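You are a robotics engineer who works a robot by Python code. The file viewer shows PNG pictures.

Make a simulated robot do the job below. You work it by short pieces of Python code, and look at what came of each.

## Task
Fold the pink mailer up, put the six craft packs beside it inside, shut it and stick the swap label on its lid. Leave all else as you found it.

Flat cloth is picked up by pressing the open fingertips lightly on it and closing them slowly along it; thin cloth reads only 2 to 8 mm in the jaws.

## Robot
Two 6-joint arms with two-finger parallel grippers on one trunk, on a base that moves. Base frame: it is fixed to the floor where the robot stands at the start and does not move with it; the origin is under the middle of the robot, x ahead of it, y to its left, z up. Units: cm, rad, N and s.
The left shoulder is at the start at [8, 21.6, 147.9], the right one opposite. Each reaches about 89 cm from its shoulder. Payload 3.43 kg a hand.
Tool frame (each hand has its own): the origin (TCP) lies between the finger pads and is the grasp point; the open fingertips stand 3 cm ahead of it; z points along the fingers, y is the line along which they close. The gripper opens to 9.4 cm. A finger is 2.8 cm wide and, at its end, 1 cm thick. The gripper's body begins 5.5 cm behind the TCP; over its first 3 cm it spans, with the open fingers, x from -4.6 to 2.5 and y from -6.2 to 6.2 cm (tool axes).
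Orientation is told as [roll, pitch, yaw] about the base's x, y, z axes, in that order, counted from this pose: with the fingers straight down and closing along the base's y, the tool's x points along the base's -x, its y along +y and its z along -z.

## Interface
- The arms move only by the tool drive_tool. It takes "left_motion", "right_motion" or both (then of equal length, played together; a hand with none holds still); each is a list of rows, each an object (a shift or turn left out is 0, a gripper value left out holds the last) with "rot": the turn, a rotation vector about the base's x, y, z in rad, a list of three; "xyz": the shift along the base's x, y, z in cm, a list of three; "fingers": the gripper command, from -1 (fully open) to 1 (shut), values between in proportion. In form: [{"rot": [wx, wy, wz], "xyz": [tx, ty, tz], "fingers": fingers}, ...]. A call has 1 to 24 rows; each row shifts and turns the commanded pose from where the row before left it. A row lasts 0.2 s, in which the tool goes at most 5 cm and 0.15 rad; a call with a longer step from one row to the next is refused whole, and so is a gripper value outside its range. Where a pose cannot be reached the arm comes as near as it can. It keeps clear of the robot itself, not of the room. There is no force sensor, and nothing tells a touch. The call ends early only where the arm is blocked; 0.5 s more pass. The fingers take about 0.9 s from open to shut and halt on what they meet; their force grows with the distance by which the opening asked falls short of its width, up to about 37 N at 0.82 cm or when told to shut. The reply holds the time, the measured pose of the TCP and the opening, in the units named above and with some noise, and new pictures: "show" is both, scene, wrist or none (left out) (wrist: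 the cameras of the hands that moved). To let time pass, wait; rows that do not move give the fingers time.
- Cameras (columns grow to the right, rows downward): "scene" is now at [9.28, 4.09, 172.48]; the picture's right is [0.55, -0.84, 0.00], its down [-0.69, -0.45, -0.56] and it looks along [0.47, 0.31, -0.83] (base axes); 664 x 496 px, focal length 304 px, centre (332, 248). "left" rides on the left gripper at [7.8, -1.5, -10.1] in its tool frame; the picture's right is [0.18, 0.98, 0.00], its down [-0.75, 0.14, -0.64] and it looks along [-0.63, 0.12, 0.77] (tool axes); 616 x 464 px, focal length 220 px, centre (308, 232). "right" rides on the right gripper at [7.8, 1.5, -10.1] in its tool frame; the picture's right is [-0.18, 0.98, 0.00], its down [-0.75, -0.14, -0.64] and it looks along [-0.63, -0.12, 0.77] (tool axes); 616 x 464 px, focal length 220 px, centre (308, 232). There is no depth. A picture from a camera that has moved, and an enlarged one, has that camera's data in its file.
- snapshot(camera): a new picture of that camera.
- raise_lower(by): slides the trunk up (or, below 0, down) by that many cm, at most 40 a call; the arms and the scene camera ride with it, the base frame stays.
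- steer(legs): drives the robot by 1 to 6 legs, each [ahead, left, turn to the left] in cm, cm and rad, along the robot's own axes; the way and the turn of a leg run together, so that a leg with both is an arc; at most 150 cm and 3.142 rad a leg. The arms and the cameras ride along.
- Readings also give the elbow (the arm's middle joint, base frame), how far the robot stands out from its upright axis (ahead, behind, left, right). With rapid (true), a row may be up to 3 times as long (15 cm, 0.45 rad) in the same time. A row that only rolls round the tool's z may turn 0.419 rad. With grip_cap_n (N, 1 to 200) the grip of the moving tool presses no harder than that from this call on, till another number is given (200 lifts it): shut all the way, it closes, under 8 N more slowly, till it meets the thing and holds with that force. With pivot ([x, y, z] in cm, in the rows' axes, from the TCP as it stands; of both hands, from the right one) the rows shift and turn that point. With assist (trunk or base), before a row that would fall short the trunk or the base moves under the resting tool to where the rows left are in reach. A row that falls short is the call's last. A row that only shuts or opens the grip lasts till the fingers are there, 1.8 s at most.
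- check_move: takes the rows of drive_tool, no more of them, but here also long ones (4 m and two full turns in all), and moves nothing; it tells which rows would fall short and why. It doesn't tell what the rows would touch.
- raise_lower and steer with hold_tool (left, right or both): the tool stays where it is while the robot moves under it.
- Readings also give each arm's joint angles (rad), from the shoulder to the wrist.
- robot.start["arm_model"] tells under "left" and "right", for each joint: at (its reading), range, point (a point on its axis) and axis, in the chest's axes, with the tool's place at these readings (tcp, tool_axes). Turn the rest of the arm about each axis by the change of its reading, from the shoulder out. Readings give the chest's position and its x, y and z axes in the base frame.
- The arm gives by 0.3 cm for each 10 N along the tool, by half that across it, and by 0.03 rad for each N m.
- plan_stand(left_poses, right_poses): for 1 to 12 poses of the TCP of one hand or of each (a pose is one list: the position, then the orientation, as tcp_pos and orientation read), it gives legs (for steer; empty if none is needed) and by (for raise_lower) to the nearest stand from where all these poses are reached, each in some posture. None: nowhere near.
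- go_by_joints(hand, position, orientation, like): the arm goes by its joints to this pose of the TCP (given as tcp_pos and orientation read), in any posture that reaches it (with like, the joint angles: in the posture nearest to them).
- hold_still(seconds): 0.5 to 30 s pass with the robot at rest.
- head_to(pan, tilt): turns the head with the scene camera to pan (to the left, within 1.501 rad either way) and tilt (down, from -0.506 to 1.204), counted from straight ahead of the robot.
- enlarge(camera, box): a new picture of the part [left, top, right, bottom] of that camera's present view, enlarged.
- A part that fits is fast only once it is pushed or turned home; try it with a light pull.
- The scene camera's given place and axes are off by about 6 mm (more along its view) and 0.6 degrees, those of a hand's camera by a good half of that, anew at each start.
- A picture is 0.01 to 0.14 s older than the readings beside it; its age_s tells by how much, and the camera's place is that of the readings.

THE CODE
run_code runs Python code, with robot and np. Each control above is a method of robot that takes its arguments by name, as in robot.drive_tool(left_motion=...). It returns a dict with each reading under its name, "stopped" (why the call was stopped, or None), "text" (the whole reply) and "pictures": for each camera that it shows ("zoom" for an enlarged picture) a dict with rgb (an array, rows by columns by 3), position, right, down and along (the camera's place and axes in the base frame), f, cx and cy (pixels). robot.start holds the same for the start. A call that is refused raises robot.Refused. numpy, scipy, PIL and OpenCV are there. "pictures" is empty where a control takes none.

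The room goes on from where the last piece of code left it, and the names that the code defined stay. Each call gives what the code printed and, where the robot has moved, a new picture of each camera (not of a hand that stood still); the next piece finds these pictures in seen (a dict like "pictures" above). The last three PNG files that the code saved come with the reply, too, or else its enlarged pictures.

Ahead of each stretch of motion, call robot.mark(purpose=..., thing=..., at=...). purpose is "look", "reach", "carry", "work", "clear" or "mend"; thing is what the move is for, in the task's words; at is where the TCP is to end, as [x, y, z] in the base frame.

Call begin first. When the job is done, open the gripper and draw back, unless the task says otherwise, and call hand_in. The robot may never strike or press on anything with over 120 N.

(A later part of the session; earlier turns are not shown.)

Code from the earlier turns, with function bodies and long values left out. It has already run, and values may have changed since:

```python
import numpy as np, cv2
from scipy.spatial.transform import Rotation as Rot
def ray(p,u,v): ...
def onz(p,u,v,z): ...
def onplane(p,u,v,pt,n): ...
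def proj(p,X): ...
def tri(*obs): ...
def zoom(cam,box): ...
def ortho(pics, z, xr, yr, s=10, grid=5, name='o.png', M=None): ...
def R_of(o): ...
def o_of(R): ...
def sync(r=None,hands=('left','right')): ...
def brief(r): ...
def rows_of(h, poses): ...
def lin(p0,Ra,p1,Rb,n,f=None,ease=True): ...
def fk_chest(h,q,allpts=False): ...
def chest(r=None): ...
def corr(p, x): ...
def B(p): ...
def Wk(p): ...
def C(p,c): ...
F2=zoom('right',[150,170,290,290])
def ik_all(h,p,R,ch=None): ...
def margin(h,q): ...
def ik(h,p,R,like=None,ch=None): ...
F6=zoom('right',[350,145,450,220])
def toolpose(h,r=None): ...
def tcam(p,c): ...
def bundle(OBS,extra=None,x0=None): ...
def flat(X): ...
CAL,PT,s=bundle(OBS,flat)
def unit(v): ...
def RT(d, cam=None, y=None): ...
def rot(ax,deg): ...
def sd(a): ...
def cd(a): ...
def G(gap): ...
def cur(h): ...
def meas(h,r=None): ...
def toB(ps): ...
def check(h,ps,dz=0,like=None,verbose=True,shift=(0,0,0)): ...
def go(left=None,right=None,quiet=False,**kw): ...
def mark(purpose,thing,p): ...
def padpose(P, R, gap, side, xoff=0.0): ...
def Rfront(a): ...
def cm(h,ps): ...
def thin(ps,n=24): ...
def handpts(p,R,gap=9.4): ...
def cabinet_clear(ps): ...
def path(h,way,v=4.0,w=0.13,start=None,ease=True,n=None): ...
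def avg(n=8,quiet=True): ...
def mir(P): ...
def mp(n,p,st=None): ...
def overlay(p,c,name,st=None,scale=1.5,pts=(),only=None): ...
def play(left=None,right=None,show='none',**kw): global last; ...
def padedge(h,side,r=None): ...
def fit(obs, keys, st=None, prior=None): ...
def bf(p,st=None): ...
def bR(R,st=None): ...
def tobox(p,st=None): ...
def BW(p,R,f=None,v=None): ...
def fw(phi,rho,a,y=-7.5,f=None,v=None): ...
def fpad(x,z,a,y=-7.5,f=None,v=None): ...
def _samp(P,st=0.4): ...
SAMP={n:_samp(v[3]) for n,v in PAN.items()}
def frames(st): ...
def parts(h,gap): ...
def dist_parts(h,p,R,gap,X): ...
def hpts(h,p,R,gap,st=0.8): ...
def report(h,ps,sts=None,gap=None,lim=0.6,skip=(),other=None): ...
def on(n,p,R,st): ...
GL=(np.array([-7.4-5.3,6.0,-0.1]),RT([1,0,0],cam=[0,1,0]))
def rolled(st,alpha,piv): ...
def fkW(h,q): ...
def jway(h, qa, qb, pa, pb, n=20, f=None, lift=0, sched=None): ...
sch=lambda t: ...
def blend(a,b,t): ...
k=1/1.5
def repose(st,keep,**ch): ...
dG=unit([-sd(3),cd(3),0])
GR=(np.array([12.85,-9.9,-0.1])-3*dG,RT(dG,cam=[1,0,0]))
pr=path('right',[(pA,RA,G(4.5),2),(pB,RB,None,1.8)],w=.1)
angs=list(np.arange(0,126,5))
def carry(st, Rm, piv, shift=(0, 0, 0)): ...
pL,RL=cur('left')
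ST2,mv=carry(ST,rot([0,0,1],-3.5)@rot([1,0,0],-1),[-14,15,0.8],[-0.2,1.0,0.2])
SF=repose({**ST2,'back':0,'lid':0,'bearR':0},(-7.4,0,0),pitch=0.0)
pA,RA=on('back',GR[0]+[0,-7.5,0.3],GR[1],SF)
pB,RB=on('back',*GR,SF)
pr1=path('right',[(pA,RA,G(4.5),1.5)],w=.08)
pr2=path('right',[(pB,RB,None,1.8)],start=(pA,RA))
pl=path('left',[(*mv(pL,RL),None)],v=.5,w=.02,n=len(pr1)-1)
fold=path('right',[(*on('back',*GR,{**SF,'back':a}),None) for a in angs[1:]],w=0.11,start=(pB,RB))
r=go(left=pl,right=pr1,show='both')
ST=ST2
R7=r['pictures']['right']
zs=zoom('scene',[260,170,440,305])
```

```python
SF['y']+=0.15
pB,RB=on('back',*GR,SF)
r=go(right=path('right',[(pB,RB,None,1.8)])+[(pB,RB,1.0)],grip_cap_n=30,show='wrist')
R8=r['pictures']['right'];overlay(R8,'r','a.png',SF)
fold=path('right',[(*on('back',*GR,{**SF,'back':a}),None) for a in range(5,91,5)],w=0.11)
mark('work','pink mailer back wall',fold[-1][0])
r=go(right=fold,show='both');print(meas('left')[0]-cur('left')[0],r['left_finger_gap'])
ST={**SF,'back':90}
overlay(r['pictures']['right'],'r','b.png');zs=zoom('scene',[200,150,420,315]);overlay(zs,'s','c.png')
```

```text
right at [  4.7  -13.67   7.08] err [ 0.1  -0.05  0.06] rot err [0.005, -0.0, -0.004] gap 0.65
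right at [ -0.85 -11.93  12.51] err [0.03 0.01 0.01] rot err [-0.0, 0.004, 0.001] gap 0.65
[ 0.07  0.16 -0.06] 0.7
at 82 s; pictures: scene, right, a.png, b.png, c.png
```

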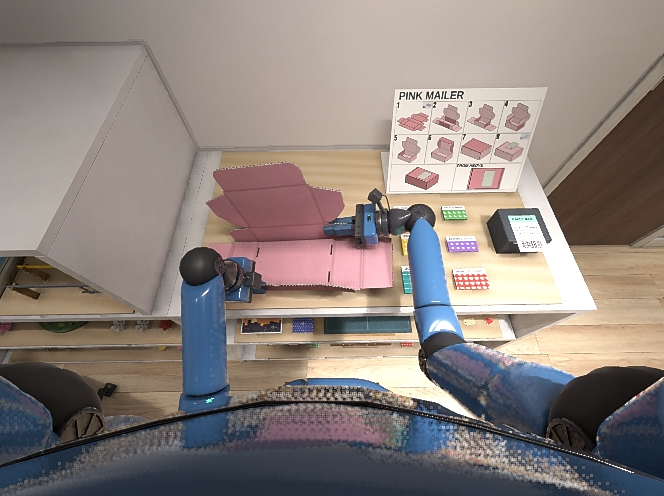

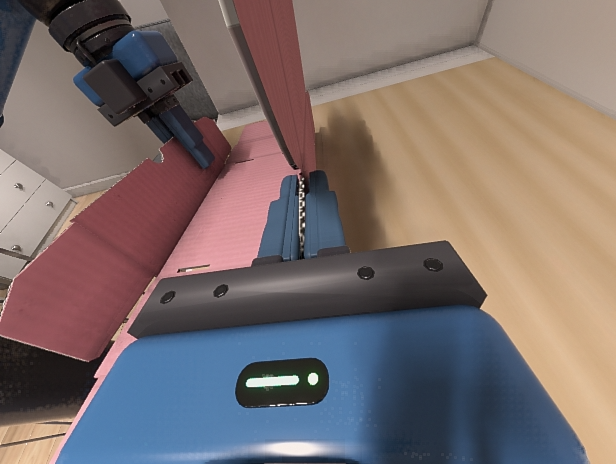

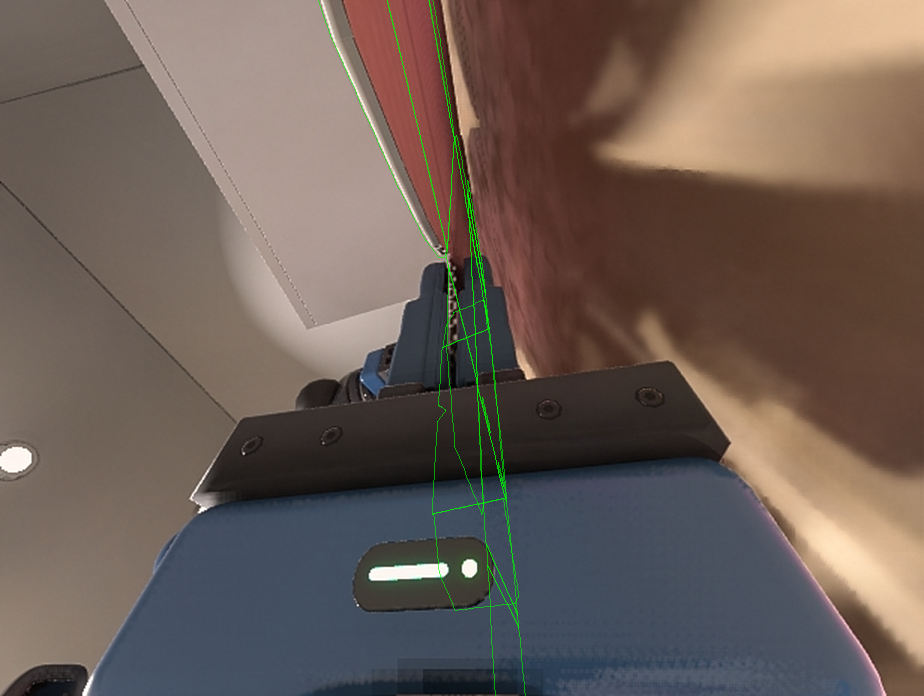

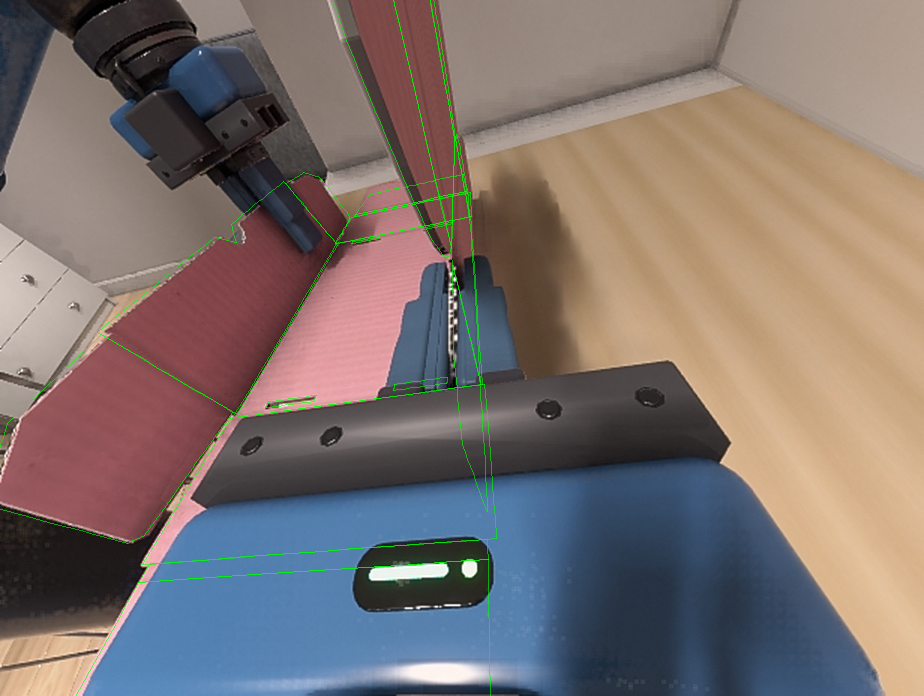

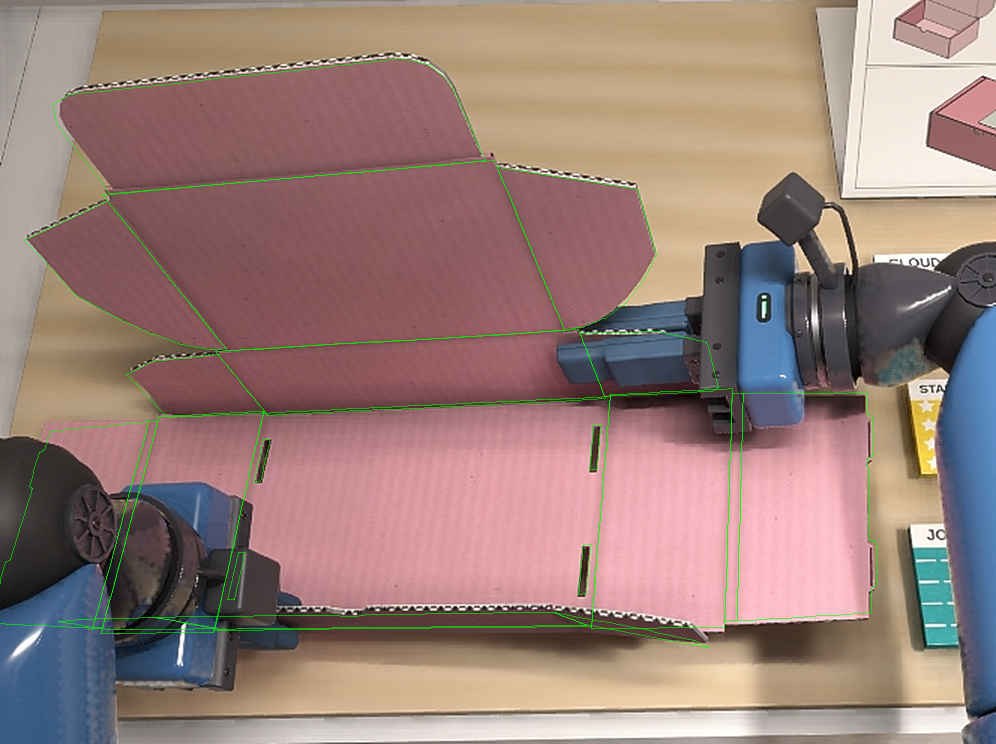

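```python
fold=path('right',[(*on('back',*GR,{**SF,'back':a}),None) for a in range(95,126,5)],w=0.1)
mark('work','pink mailer back wall',fold[-1][0])
r=go(right=fold);r=robot.hold_still(seconds=2.5);last=r
zs=zoom('scene',[170,160,420,345]);overlay(zs,'s','a.png',{**SF,'back':125})
print(meas('left')[0]-cur('left')[0],meas('right')[0]-cur('right')[0],r['left_finger_gap'],r['right_finger_gap'])
fold=path('right',[(*on('back',*GR,{**SF,'back':a}),None) for a in range(120,79,-5)],w=0.12)
r=go(right=fold+[(fold[-1][0],fold[-1][1],G(6))],show='both')
ST={**SF,'back':72}
R8=r['pictures']['right'];overlay(R8,'r','b.png');zs=zoom('scene',[200,140,420,305]);overlay(zs,'s','c.png')
```

```text
right at [ -4.05 -11.84  11.52] err [0.05 0.01 0.01] rot err [-0.002, 0.002, 0.005] gap 0.65
[ 0.04  0.2  -0.1 ] [0.06 0.02 0.01] 0.7 0.65
right at [  0.13 -11.94  12.52] err [0.04 0.1  0.11] rot err [-0.001, -0.0, 0.005] gap 6.06
at 90 s; pictures: scene, right, a.png, b.png, c.png
```

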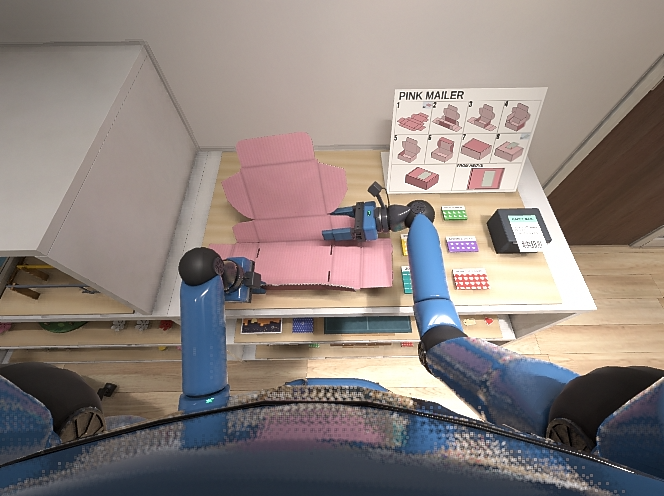

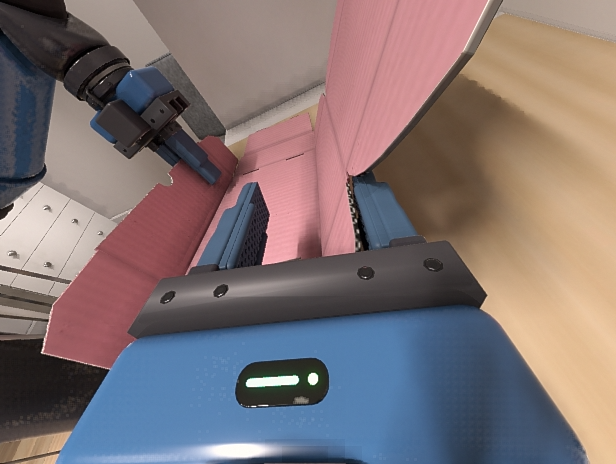

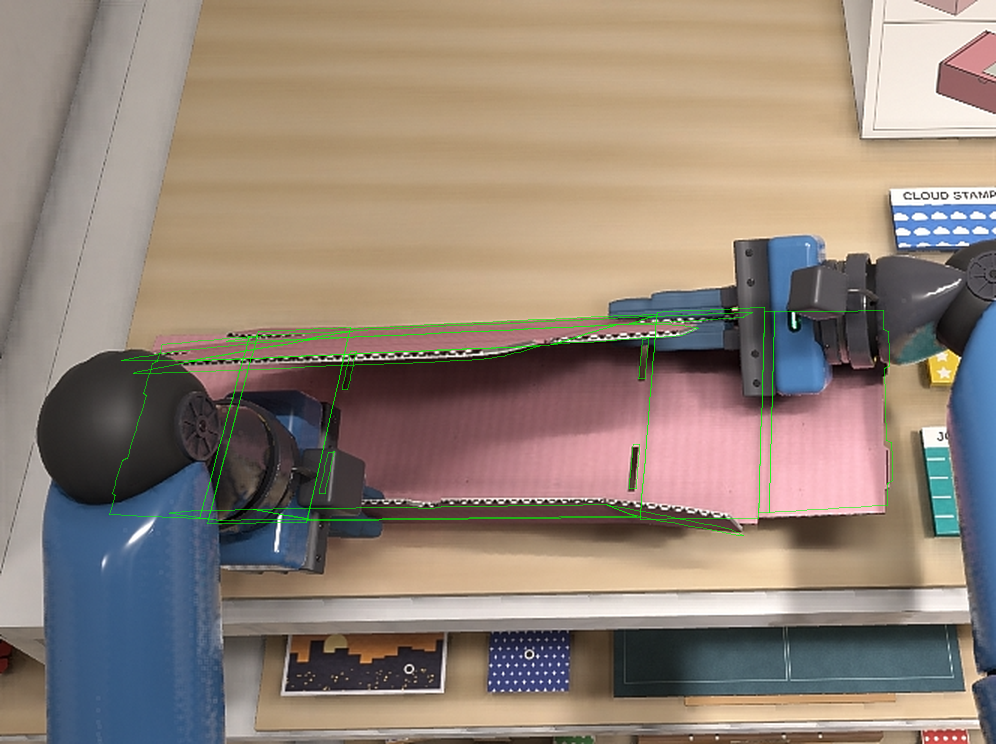

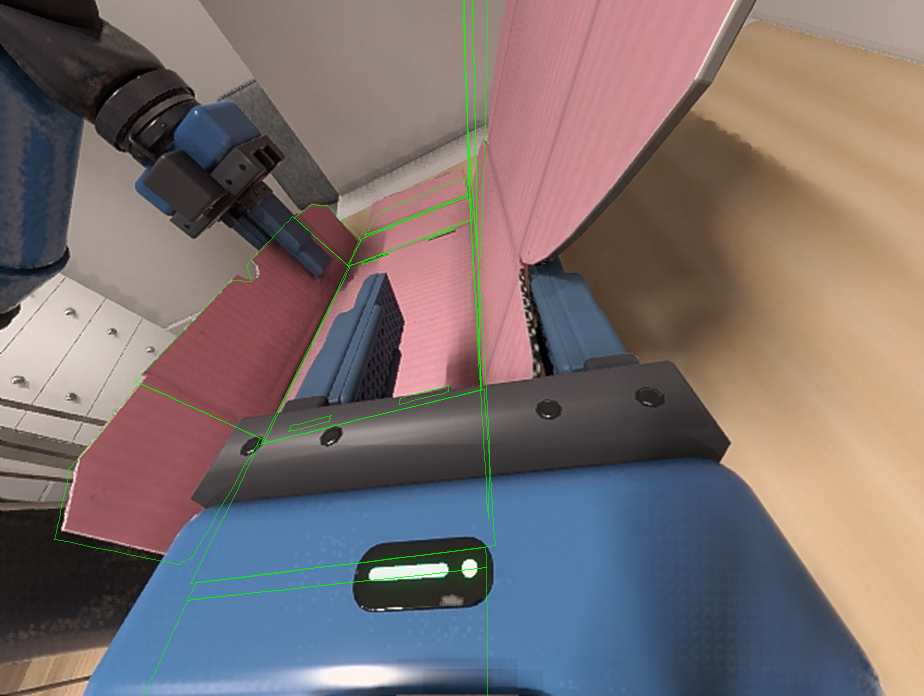

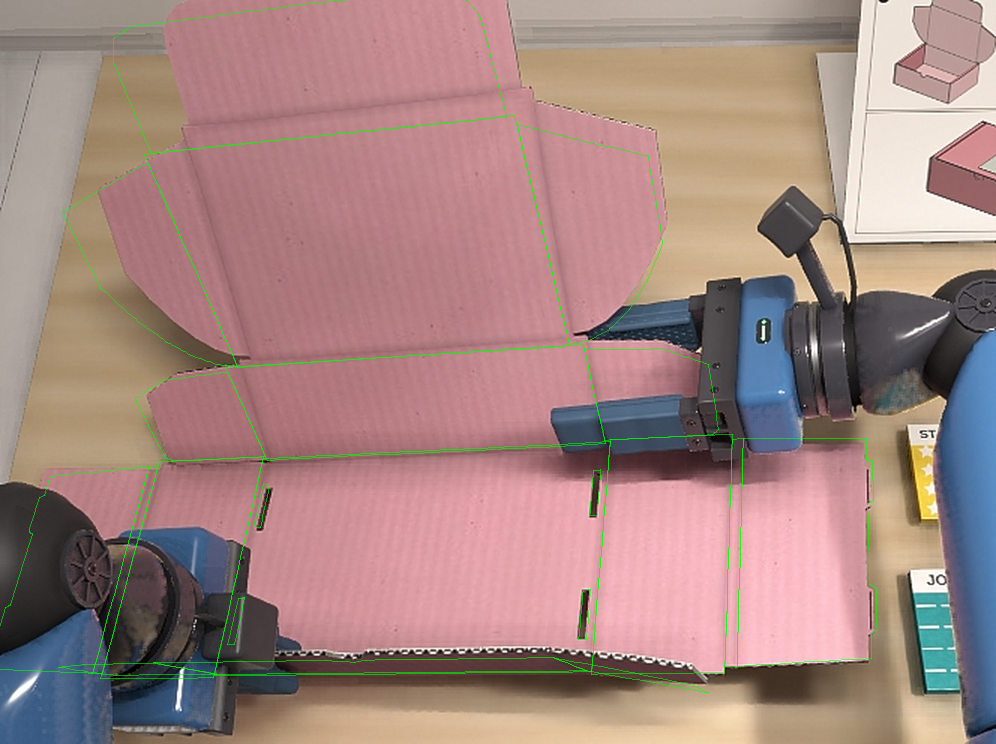

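```python
L8=robot.snapshot(camera='left')['pictures']['left']
ST=fit([(zs,'s','wingR',(26.2,-16.6),656*k,130*k),(zs,'s','lid',(29.15,-10.28),532*k,88*k),(zs,'s','lid',(29.15,10.28),182*k,126*k),(zs,'s','wingL',(26.2,16.6),97*k,191*k),(zs,'s','back',(14.83,11.07),236*k,361*k),(zs,'s','back',(14.83,-11.07),587*k,335*k),
(zs,'s','base',(5.46,-10.92),601*k,471*k),(zs,'s','base',(-5.46,-10.92),586*k,638*k),(zs,'s','base',(5.46,10.92),263*k,489*k),(zs,'s','inR',(6.8,-26.48),865*k,440*k),(zs,'s','inR',(-6.8,-26.48),870*k,658*k),(zs,'s','inL',(6.8,26.48),46*k,469*k),(zs,'s','bearL',(12.9,18),146*k,391*k),
(zs,'s','front',(-14.68,-11.07),566*k,650*k),(zs,'s','fearR',(-12.9,-18),706*k,681*k),
(R8,'r','back',(14.83,-11.07),522*k,264*k),(R8,'r','wingR',(21.1,-16.6),697*k,79*k),(R8,'r','front',(-14.68,-11.07),142*k,378*k),(R8,'r','fearR',(-12.9,-18),63*k,528*k),(R8,'r','base',(2.41,-10.92),400*k,405*k),(R8,'r','base',(5.46,-10.48),448*k,387*k),(R8,'r','base',(-5.46,-10.92),291*k,433*k),(R8,'r','base',(5.46,10.92),455*k,232*k),(R8,'r','inL',(6.8,26.48),467*k,168*k)],
['x','y','z','yaw','pitch','roll','back','lid','outR','front','fearR','outL','bearL'],{**SF,'back':58},prior={'bearL':.02})
overlay(R8,'r','b.png');overlay(zs,'s','c.png')
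print('rail start',onplane(corr(tcam(F6,'r'),CAL['r']),222,232,[1.25,0,0],[1,0,0]),onplane(corr(tcam(F2,'r'),CAL['r']),338,152,[1.25,0,0],[1,0,0]))
flatst={'back':0};Xs=np.vstack([SAMP[n] for n in('bearR','wingR','back','lid','outR','spR','inR')]);res=[]
for b in range(0,36,5):
  d=unit([-sd(b),cd(b),0]);Rg=RT(d,cam=[1,0,0])
  for rt in np.arange(4,8,.25):
    for yt in np.arange(-7,-10.5,-.1):
        tip=np.array([7.4+rt,yt,-.1]);D=dist_parts('right',tip-3*d,Rg,.7,Xs)
        if min(v for kk,v in D.items() if kk[0] not in'fF')>0.35:
            lo=tip-2.4*d-1.25*Rg[:,0];res.append((round(lo[1]+11.07,2),b,rt,round(yt,1),round(lo[0]-7.4,1)));break
for b in range(0,36,5): print(max([x for x in res if x[1]==b and x[4]<7.0]))
```

```text
{'x': -7.11, 'y': 0.13, 'z': 4.09, 'yaw': -5.58, 'pitch': 0.92, 'roll': -12.41, 'back': 61.84, 'lid': -1.33, 'outR': 0.22, 'front': 74.98, 'fearR': -9.77, 'outL': 5.8, 'bearL': -0.79} res cm [0.03, 0.03, -0.0, -0.05, -0.08, 0.0, 0.04, -0.25, 0.09, -0.17, 0.02, -0.02, 0.03, 0.06, -0.0, 0.08, 0.21, -0.14, 0.04, 0.0, 0.01, -0.01, -0.15, -0.15, 0.05, 0.05, -0.72, 0.02, -0.69, -0.18, -0.11, 0.21, -0.08, -0.08, 0.1, -0.0, -0.12, 0.5, 0.17, 0.07, 0.22, 0.1, 0.05, -0.07, 0.17, -0.04, -0.57, 0.33]
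rail start [1.25 4.49 0.37] [ 1.25 -4.43  0.36]
(np.float64(-1.23), 0, np.float64(7.75), np.float64(-9.9), np.float64(6.5))
(np.float64(-0.83), 5, np.float64(7.75), np.float64(-9.4), np.float64(6.7))
(np.float64(-0.61), 10, np.float64(7.75), np.float64(-9.1), np.float64(6.9))
(np.float64(-0.37), 15, np.float64(7.5), np.float64(-8.8), np.float64(6.9))
(np.float64(-0.51), 20, np.float64(6.5), np.float64(-8.9), np.float64(6.1))
(np.float64(-1.33), 25, np.float64(6.5), np.float64(-9.7), np.float64(6.4))
Traceback (most recent call last):
  File "code66", line 18, in <module>
    for b in range(0,36,5): print(max([x for x in res if x[1]==b and x[4]<7.0]))
                                  ~~~^^^^^^^^^^^^^^^^^^^^^^^^^^^^^^^^^^^^^^^^^^
ValueError: max() iterable argument is empty
at 90 s; pictures: b.png, c.png
```

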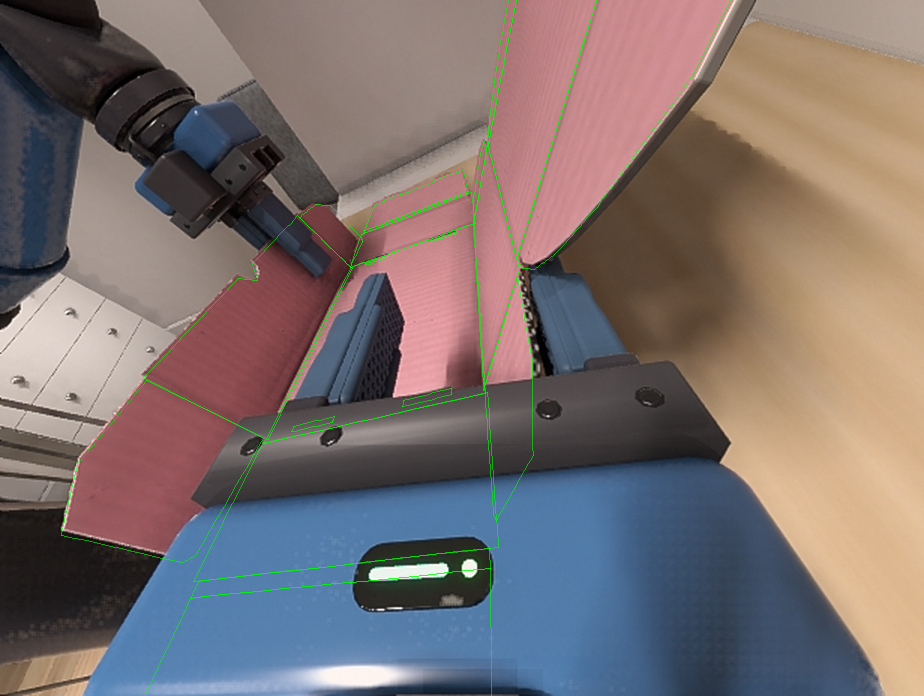

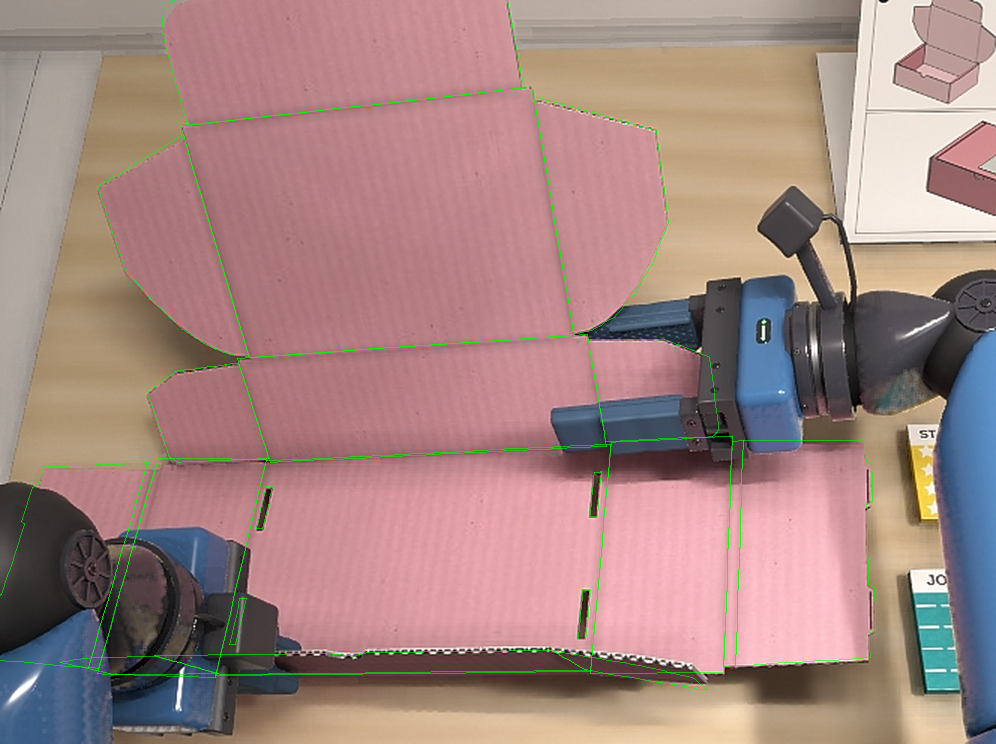

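```python
b=12;d=unit([-sd(b),cd(b),0]);Rg=RT(d,cam=[1,0,0])
for rt in(5.0,5.3,5.6):
    for yt in np.arange(-8,-11,-.05):
        tip=np.array([7.4+rt,yt,-.1]);D=dist_parts('right',tip-3*d,Rg,.7,Xs)
        if min(v for kk,v in D.items() if kk[0] not in'fF')>0.35: print(rt,round(yt,2),'upper rail start',tip-2.6*d+1.2*Rg[:,0]);break
tip=np.array([7.4+5.0,-9.85,-.1]);GRb=(tip-3*d,Rg)      # grip in the back ear's flat coordinates
print(dist_parts('right',*GRb,.7,Xs))
SA={**ST,'back':80,'lid':0,'bearR':0};SB={**SA,'bearR':8}
pr=path('right',[(*on('bearR',GRb[0]+[0,-.5,0],GRb[1],SA),G(1.8),.6),(*on('bearR',*GRb,SA),None,.3)],w=.06);pr+=[(pr[-1][0],pr[-1][1],1.0)]
report('right',pr,SA,skip=('back',),lim=.4)
S_dn={**SB,'x':-6.6,'y':-1.0,'z':0,'yaw':-3.5,'pitch':0,'roll':0}
pL,RL=cur('left');Ff=frames(ST)['base'];GLb=(Ff[0].T@(pL-Ff[1]),Ff[0].T@RL)     # left grip in floor-panel coordinates
sts=[{**blend(SB,S_dn,t),'bearR':8*min(1,3*t)} for t in 0.5-0.5*np.cos(np.linspace(0,np.pi,13)[1:])]
pl2=[(*on('base',*GLb,s),None) for s in sts];pr2=[(*on('bearR',*GRb,s),None) for s in sts]
check('left',pl2);check('right',pr+pr2);print(cm('left',pl2),cm('right',pr+pr2));report('right',pr2,sts,gap=.7,skip=('back','bearR'))
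print(pl2[-1][0],on('front',*GL,S_dn)[0])
```

```text
5.0 -9.8 upper rail start [ 14.11 -12.09  -0.1 ]
5.3 -9.75 upper rail start [ 14.41 -12.04  -0.1 ]
5.6 -9.65 upper rail start [ 14.71 -11.94  -0.1 ]
{'f+': 0.35, 'f-': 0.35, 'F+': 0.35, 'F-': 0.35, 'rail': 0.4241412879226196, 'body': 2.9241412879226196, 'bulge': 0.9787094687239396, 'neck': 5.353331202401876, 'cam': 2.749977496411038, 'stalk': 5.978406688981472}
right near: F+/bearR 0.1@6, f-/bearR 0.1@6, F-/bearR 0.1@6, f+/bearR 0.1@6
left rows 12 margin (np.float64(0.2), 'row', 0, 'joint', 6) max joint step 0.04 wrist dist 38.6 end q [-0.2  -0.24  0.    2.17 -0.03 -1.7  -1.41]
right rows 19 margin (np.float64(0.43), 'row', 3, 'joint', 6) max joint step 0.06 wrist dist 61.7 end q [ 0.04  0.27  0.    1.11  1.36 -1.43  1.59]
every row is in reach every row is in reach
right near: nothing
[-14.87   5.42   5.38] [-14.99   5.52   5.02]
at 90 s; pictures: scene
```

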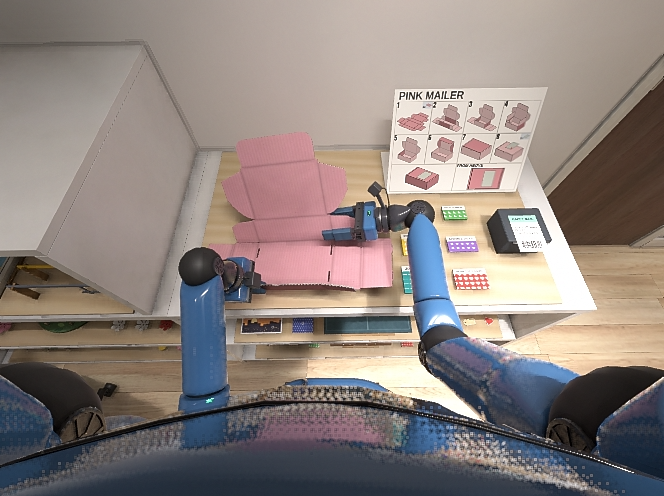

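```python
mark('reach','pink mailer back wall',pr[-1][0])
r=go(right=pr,grip_cap_n=35)
S_dn['z']=-0.25
sts=[{**blend(SB,S_dn,t),'bearR':8*min(1,3*t)} for t in 0.5-0.5*np.cos(np.linspace(0,np.pi,13)[1:])]
pl2=[(*on('base',*GLb,s),None) for s in sts];pr2=[(*on('bearR',*GRb,s),None) for s in sts]
mark('carry','pink mailer',pl2[-1][0])
r=go(left=pl2+[(pl2[-1][0],pl2[-1][1],G(4))],right=pr2,show='both')
ST={**S_dn,'front':76,'outL':2}
R8=r['pictures']['right'];L8=r['pictures']['left'];overlay(L8,'l','a.png');overlay(R8,'r','b.png');zs=zoom('scene',[190,150,410,315]);overlay(zs,'s','c.png')
```

```text
right at [  0.21 -11.87  12.11] err [-0.05  0.09  0.1 ] rot err [0.001, 0.001, 0.008] gap 0.61
left at [-15.     5.48   5.09] err [-0.13  0.06 -0.04] rot err [-0.004, -0.005, -0.0] gap 4.0
right at [  0.93 -14.18   6.01] err [0.18 0.06 0.78] rot err [0.007, -0.006, 0.004] gap 0.62
at 95 s; pictures: scene, right, left, a.png, b.png, c.png
```

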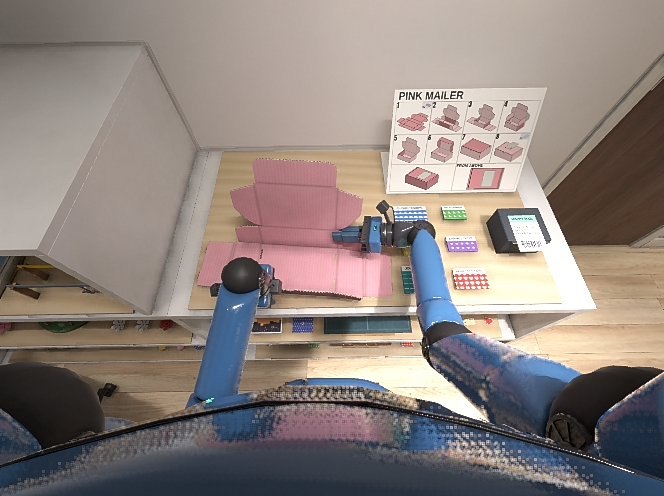

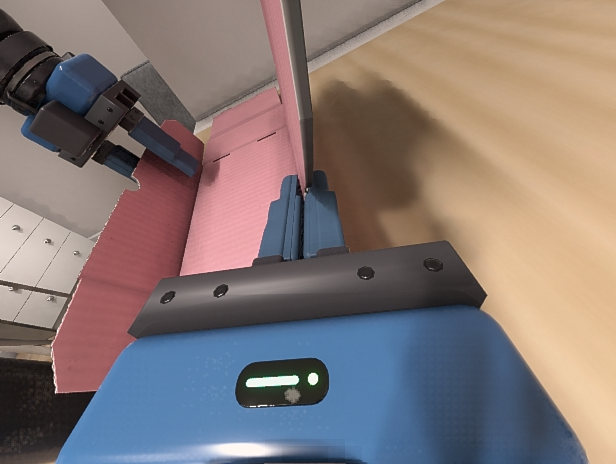

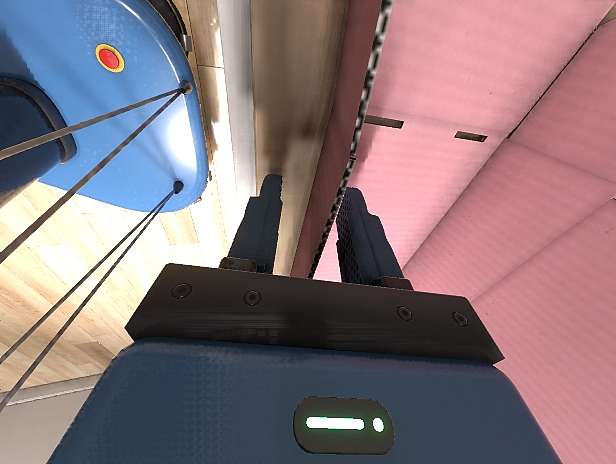

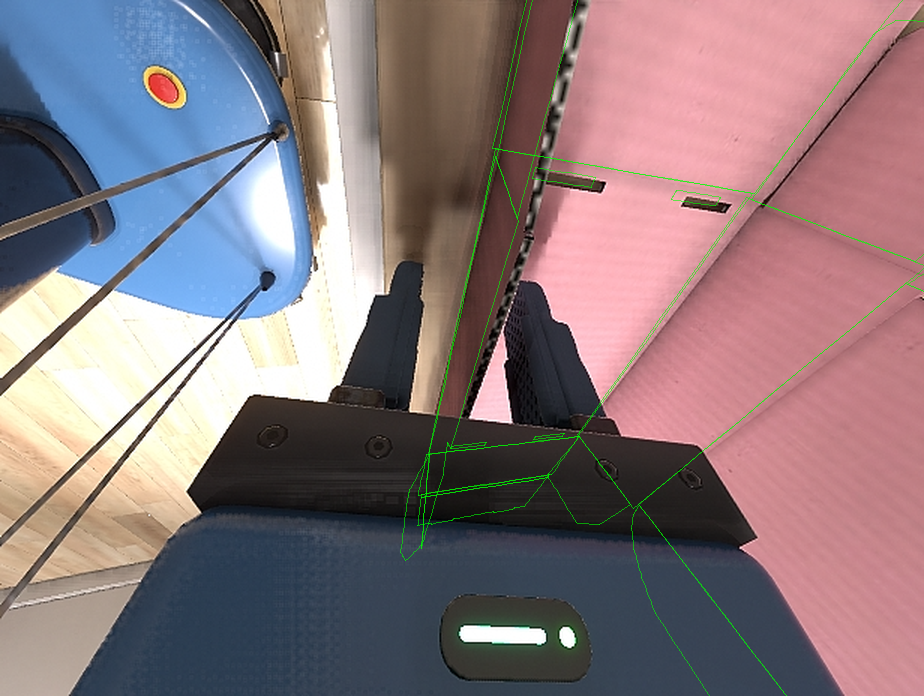

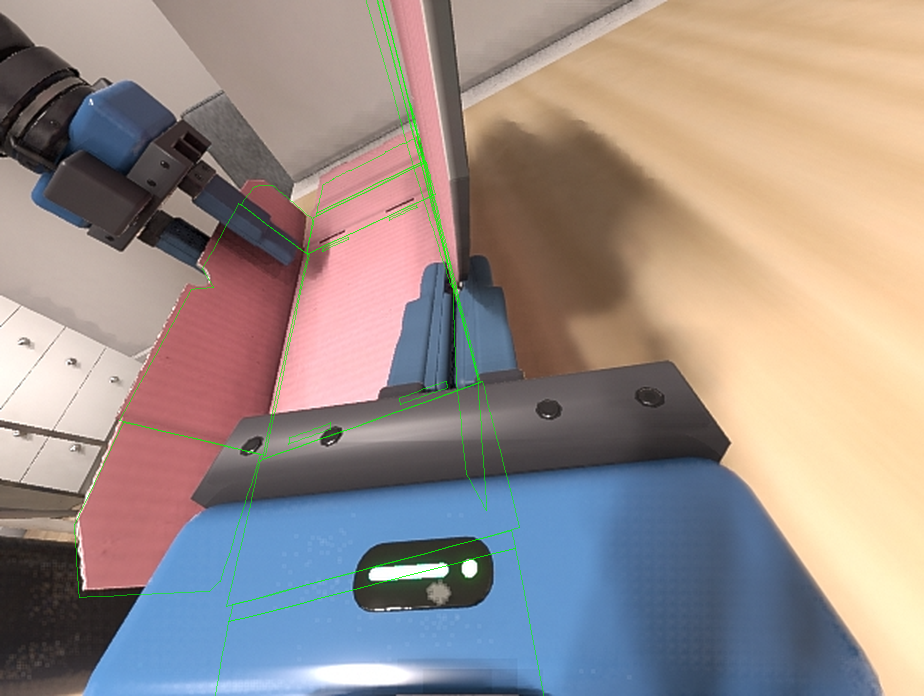

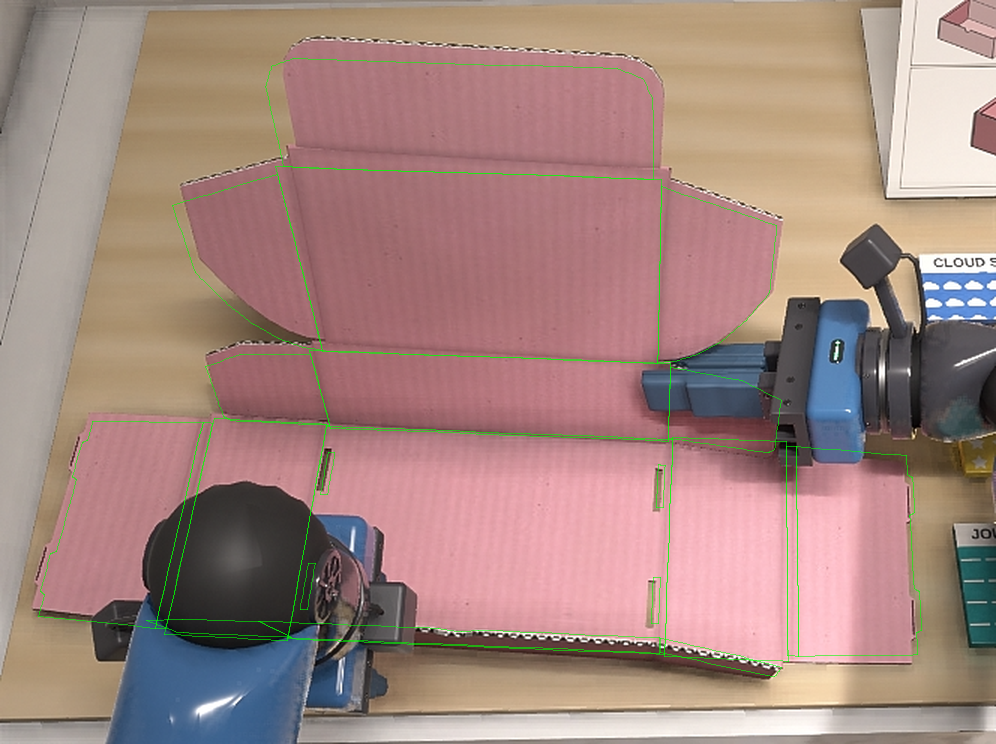

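```python
p,R=cur('right');mark('mend','pink mailer',p+[0,0,.7])
r=go(right=path('right',[(p+[0.1,0,.68],R,None,.4)]),show='both')
R8=r['pictures']['right'];L8=robot.snapshot(camera='left')['pictures']['left']
overlay(L8,'l','a.png');overlay(R8,'r','b.png');zs=zoom('scene',[190,150,410,315]);overlay(zs,'s','c.png')
```

```text
right at [  0.74 -14.24   5.97] err [-0.11 -0.    0.06] rot err [-0.001, -0.002, 0.002] gap 0.62
at 96 s; pictures: scene, a.png, b.png, c.png
```

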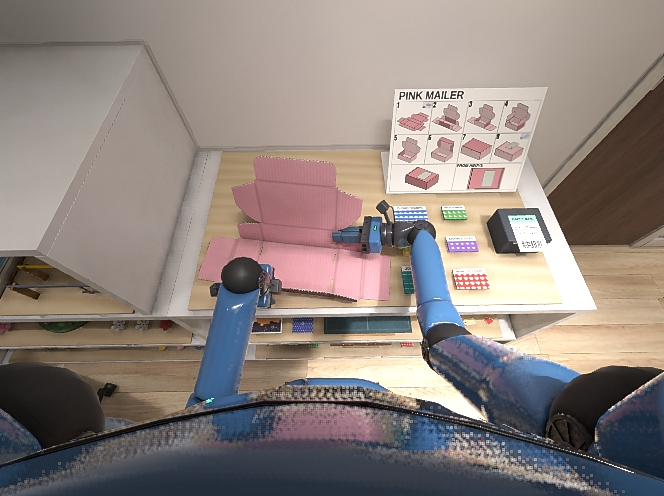

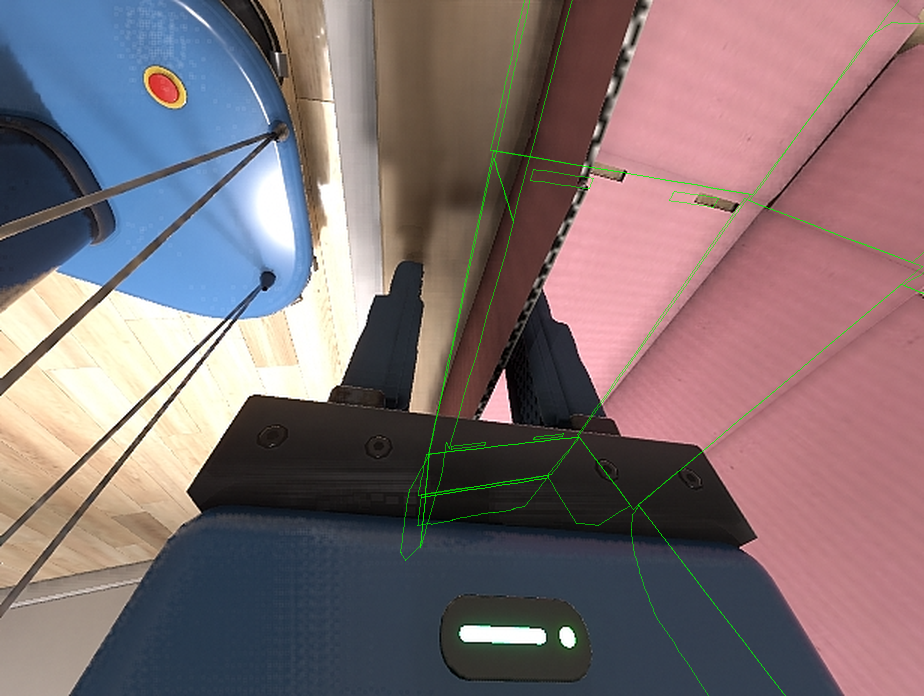

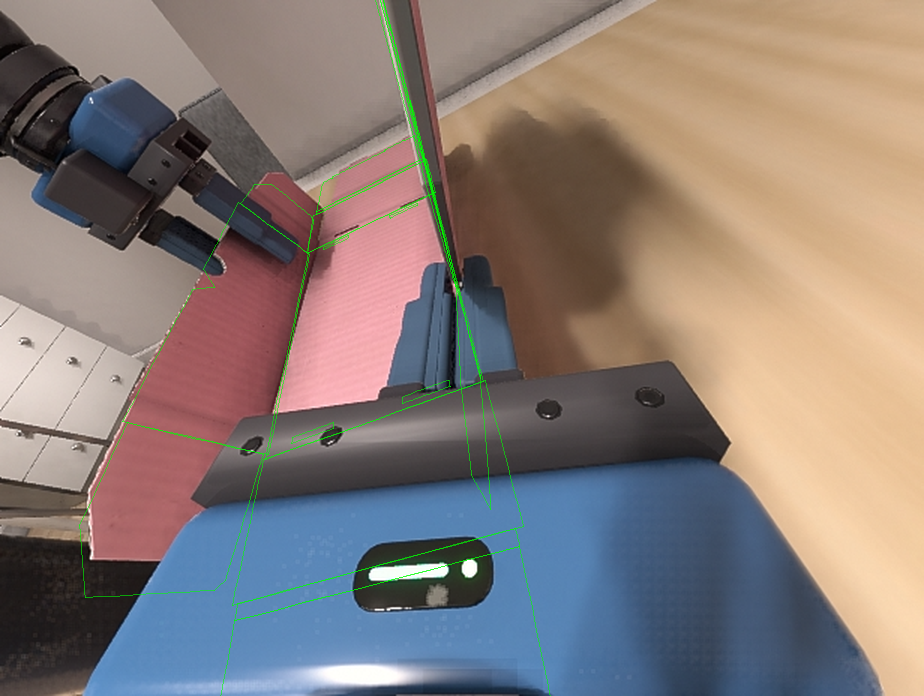

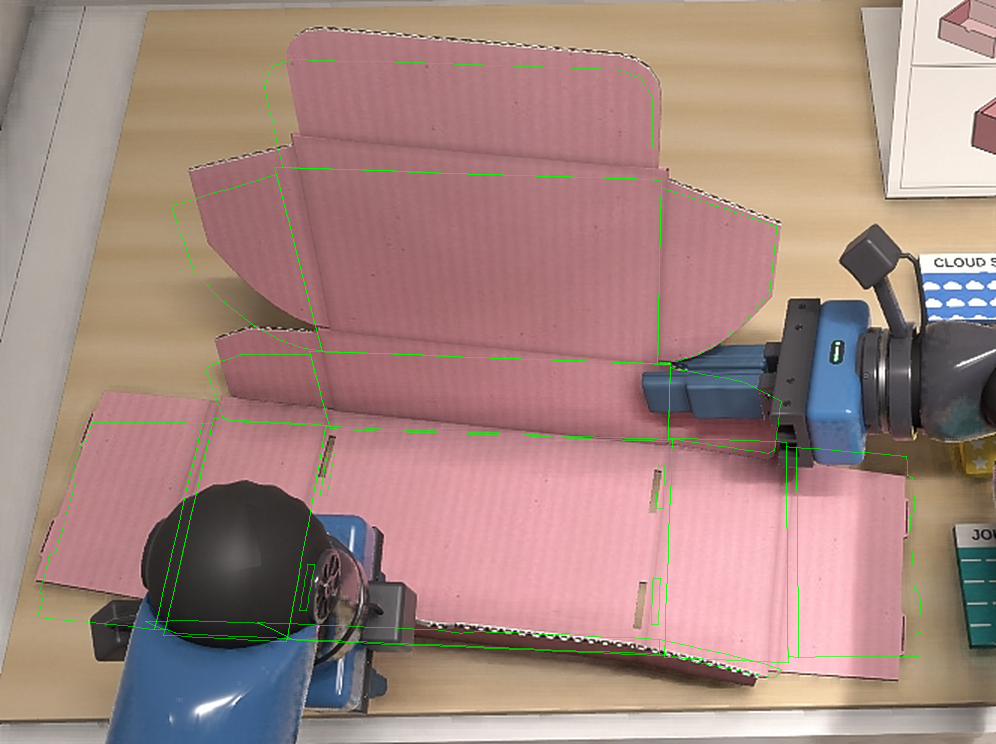

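```python
ST=fit([(zs,'s','wingR',(26.2,-16.6),779*k,224*k),(zs,'s','lid',(29.15,-10.28),667*k,169*k),(zs,'s','lid',(29.15,10.28),292*k,134*k),(zs,'s','wingL',(26.2,16.6),190*k,171*k),(zs,'s','back',(14.83,11.07),320*k,330*k),
(zs,'s','base',(5.46,-10.92),662*k,470*k),(zs,'s','base',(-5.46,-10.92),642*k,629*k),(zs,'s','base',(5.46,10.92),329*k,436*k),(zs,'s','inR',(6.8,-26.48),905*k,476*k),(zs,'s','inR',(-6.8,-26.48),898*k,679*k),(zs,'s','inL',(6.8,26.48),104*k,392*k),(zs,'s','inL',(-6.8,26.48),37*k,580*k),(zs,'s','bearL',(12.9,18),217*k,339*k),
(zs,'s','front',(-14.68,-11.07),648*k,644*k),(zs,'s','fearR',(-12.9,-18),757*k,676*k),
(L8,'l','base',(5.46,10.92),739*k,203*k),(L8,'l','base',(2.41,10.48),694*k,204*k),(L8,'l','base',(2.41,10.92),699*k,194*k),(L8,'l','base',(-2.41,10.92),628*k,171*k),(L8,'l','base',(-2.41,10.48),622*k,182*k),(L8,'l','outL',(7.53,18.73),921*k,22*k),
(R8,'r','fearR',(-8.1,-18),150*k,560*k),(R8,'r','base',(5.46,10.92),424*k,196*k),(R8,'r','base',(-5.46,10.92),336*k,235*k),(R8,'r','inL',(6.8,26.48),415*k,135*k),(R8,'r','inL',(-6.8,26.48),337*k,170*k),(R8,'r','fearL',(-12.9,18),276*k,173*k)][:-6]+[(R8,'r','base',(5.46,10.92),424*k,196*k),(R8,'r','base',(-5.46,10.92),336*k,235*k),(R8,'r','inL',(6.8,26.48),415*k,135*k),(R8,'r','inL',(-6.8,26.48),337*k,170*k)],
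['x','y','z','yaw','pitch','roll','back','lid','front','fearR','outL','bearL'],{**ST,'yaw':-6},prior={'bearL':.02})
zr=zoom('right',[150,70,310,190]);overlay(zr,'r','a.png');overlay(L8,'l','b.png')
p,R=meas('right');F=frames(ST)['back'];print('grip in the wall frame',F[0].T@(p-F[1]),F[0].T@R)
```

```text
{'x': -6.3, 'y': -0.66, 'z': 0.12, 'yaw': -7.33, 'pitch': 0.86, 'roll': 0.18, 'back': 76.83, 'lid': 1.03, 'front': 75.3, 'fearR': -8.19, 'outL': 0.71, 'bearL': -2.61} res cm [0.33, -0.04, 0.25, -0.01, -0.01, 0.1, -0.04, -0.03, -0.17, -0.06, 0.15, 0.01, 0.22, -0.03, 0.03, 0.07, 0.26, -0.03, 0.47, -0.14, -0.17, 0.23, -0.27, 0.23, -0.1, -0.05, -0.35, -0.08, 0.42, 0.09, -0.14, 0.02, -0.19, -0.15, -0.12, -0.09, -0.3, 0.09, -0.27, 0.06, 0.09, -0.57, 0.09, -0.01, -0.78, 0.13, 2.07, -0.96, -0.21, 0.3]
grip in the wall frame [ 13.64 -12.55   0.1 ] [[ 0.97  0.07 -0.22]
 [ 0.22 -0.07  0.97]
 [ 0.06 -0.99 -0.09]]
at 96 s; pictures: a.png, b.png
```

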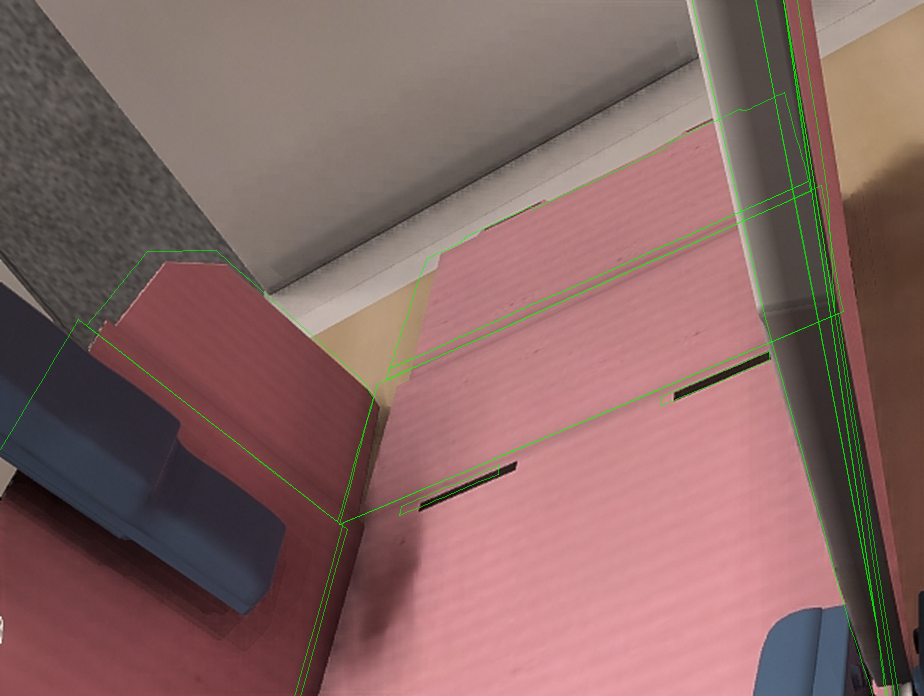

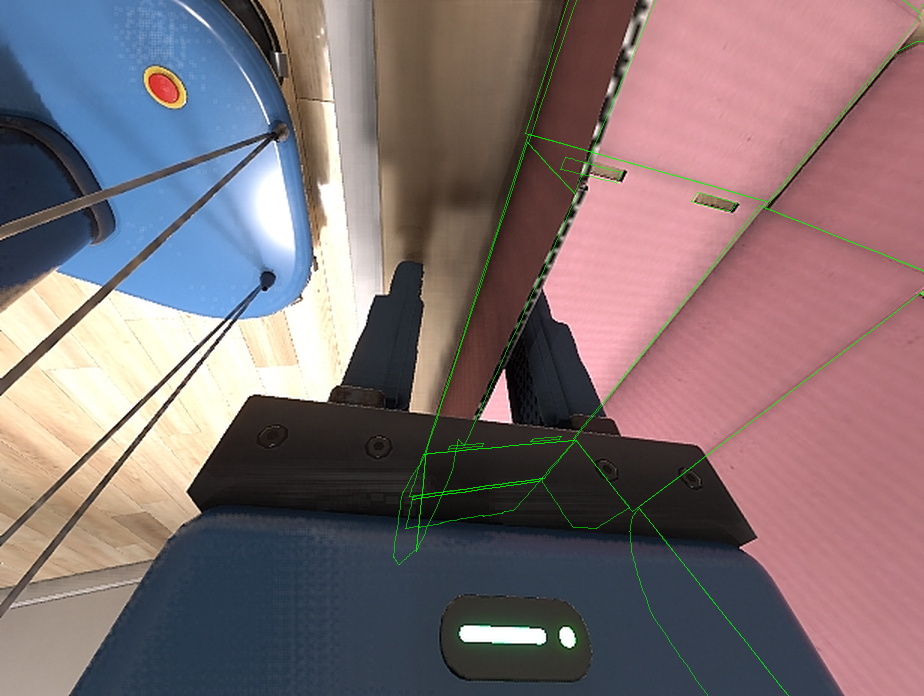

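```python
ST=fit([(zs,'s','wingR',(26.2,-16.6),779*k,224*k),(zs,'s','lid',(29.15,-10.28),667*k,169*k),(zs,'s','lid',(29.15,10.28),292*k,134*k),(zs,'s','wingL',(26.2,16.6),190*k,171*k),(zs,'s','back',(14.83,11.07),320*k,330*k),
(zs,'s','base',(5.46,-10.92),662*k,470*k),(zs,'s','base',(-5.46,-10.92),642*k,629*k),(zs,'s','base',(5.46,10.92),329*k,436*k),(zs,'s','inR',(6.8,-26.48),905*k,476*k),(zs,'s','inR',(-6.8,-26.48),898*k,679*k),(zs,'s','inL',(6.8,26.48),104*k,392*k),(zs,'s','inL',(-6.8,26.48),37*k,580*k),(zs,'s','bearL',(12.9,18),217*k,339*k),
(zs,'s','front',(-14.68,-11.07),648*k,644*k),(zs,'s','fearR',(-12.9,-18),757*k,676*k),
(L8,'l','base',(5.46,10.92),739*k,203*k),(L8,'l','base',(2.41,10.48),694*k,204*k),(L8,'l','base',(2.41,10.92),699*k,194*k),(L8,'l','base',(-2.41,10.92),628*k,171*k),(L8,'l','base',(-2.41,10.48),622*k,182*k),(L8,'l','outL',(7.53,18.73),921*k,22*k),(L8,'l','front',(-14.68,11.07),585*k,185*k),
(zr,'r','base',(-5.46,10.48),419*k,510*k),(zr,'r','base',(2.41,10.48),674*k,400*k),(zr,'r','inL',(-6.8,26.48),440*k,255*k),(zr,'r','front',(-14.68,11.07),105*k,321*k),(zr,'r','fearL',(-12.9,18),228*k,264*k)],
['x','y','z','yaw','pitch','roll','back','lid','front','fearR','outL','bearL','fearL'],ST,prior={'bearL':.02})
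def ear_frame(n,psi,st):
    F=frames({**st,n:psi})[n];sy=1 if n[-1]=='L' else -1;sx=-1 if n[0]=='f' else 1
    return F,sx,sy
def ear_push(n,psi,st,R,a,h,gap,side,f=None,v=None,off=0.):
    # TCP such that the pushing finger (side +-1, or 0 for shut fingers) touches the ear's outer face at radius a, its tip at height h up the wall
    F,sx,sy=ear_frame(n,psi,st);c=F[0]@np.array([sx*(7.4+h),sy*(11.07+a),-0.22])+F[1];no=-F[0][:,2]
    hw=0.7 if side else 1.1;yc=side*(gap/2+0.5)
    s=abs(no@R[:,0])*1.4+abs(no@R[:,1])*hw
    w=(c+no*(s+off)-R@[0,yc,3],R,f);return w+(v,) if v else w
Ff=frames(ST)['front'];up=-Ff[0][:,0]          # up the front wall
RL0=Ff[0]@GL[1];print(RL0[:,1],'tool y')
side=-1 if RL0[0,1]>0 else 1
def RE(psi): return rot(up,-0.45*max(psi,0))@RL0
pl_a=path('left',[(*on('front',GL[0]+[-.6,3,0.3],GL[1],ST),G(6),1.5),ear_push('fearL',-10,ST,RE(0),4.8,3.0,9.4,side,-1.0,1.8,off=1.0)])
psis=[0,15,30,45,60,75,90,105,118,130,140]
arc=[ear_push('fearL',s,ST,RE(s),4.8 if s<100 else 4.6,3.0,9.4,side) for s in psis]
pl_b=path('left',arc,v=1.3,w=.1,start=pl_a[-1][:2])
check('left',pl_a+pl_b);print(cm('left',thin(pl_a+pl_b)))
report('left',pl_a,ST);report('left',arc,[{**ST,'fearL':s} for s in psis],gap=9.4,lim=1.0,other=[(*cur('right'),None)])
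```

```text
{'x': -6.09, 'y': -0.62, 'z': -0.02, 'yaw': -7.95, 'pitch': 0.47, 'roll': -0.19, 'back': 78.63, 'lid': -1.64, 'front': 75.52, 'fearR': -7.76, 'outL': 1.14, 'bearL': -1.53, 'fearL': -3.96} res cm [0.27, 0.04, 0.17, 0.03, -0.01, 0.06, 0.01, -0.09, -0.15, -0.04, 0.16, -0.05, 0.11, -0.09, 0.14, -0.12, 0.28, 0.0, 0.32, -0.07, 0.06, -0.13, -0.14, -0.16, -0.05, -0.03, -0.55, -0.12, 0.22, 0.05, -0.04, 0.01, -0.05, -0.21, 0.02, -0.14, -0.1, -0.02, -0.07, -0.06, 0.05, -0.21, 0.04, 0.0, -0.09, 0.18, 0.06, 0.19, 0.12, 0.13, -0.12, -0.02, -0.04, -0.04]
[ 0.96 -0.13  0.24] tool y
left rows 23 margin (np.float64(0.24), 'row', 13, 'joint', 6) max joint step 0.08 wrist dist 43.7 end q [-0.2  -0.03  0.    2.03 -0.02 -1.76 -2.59]
every row is in reach
left near: nothing
left near: f-/fearL 0.2@10, F-/fearL 0.2@10
at 96 s; pictures: scene
```

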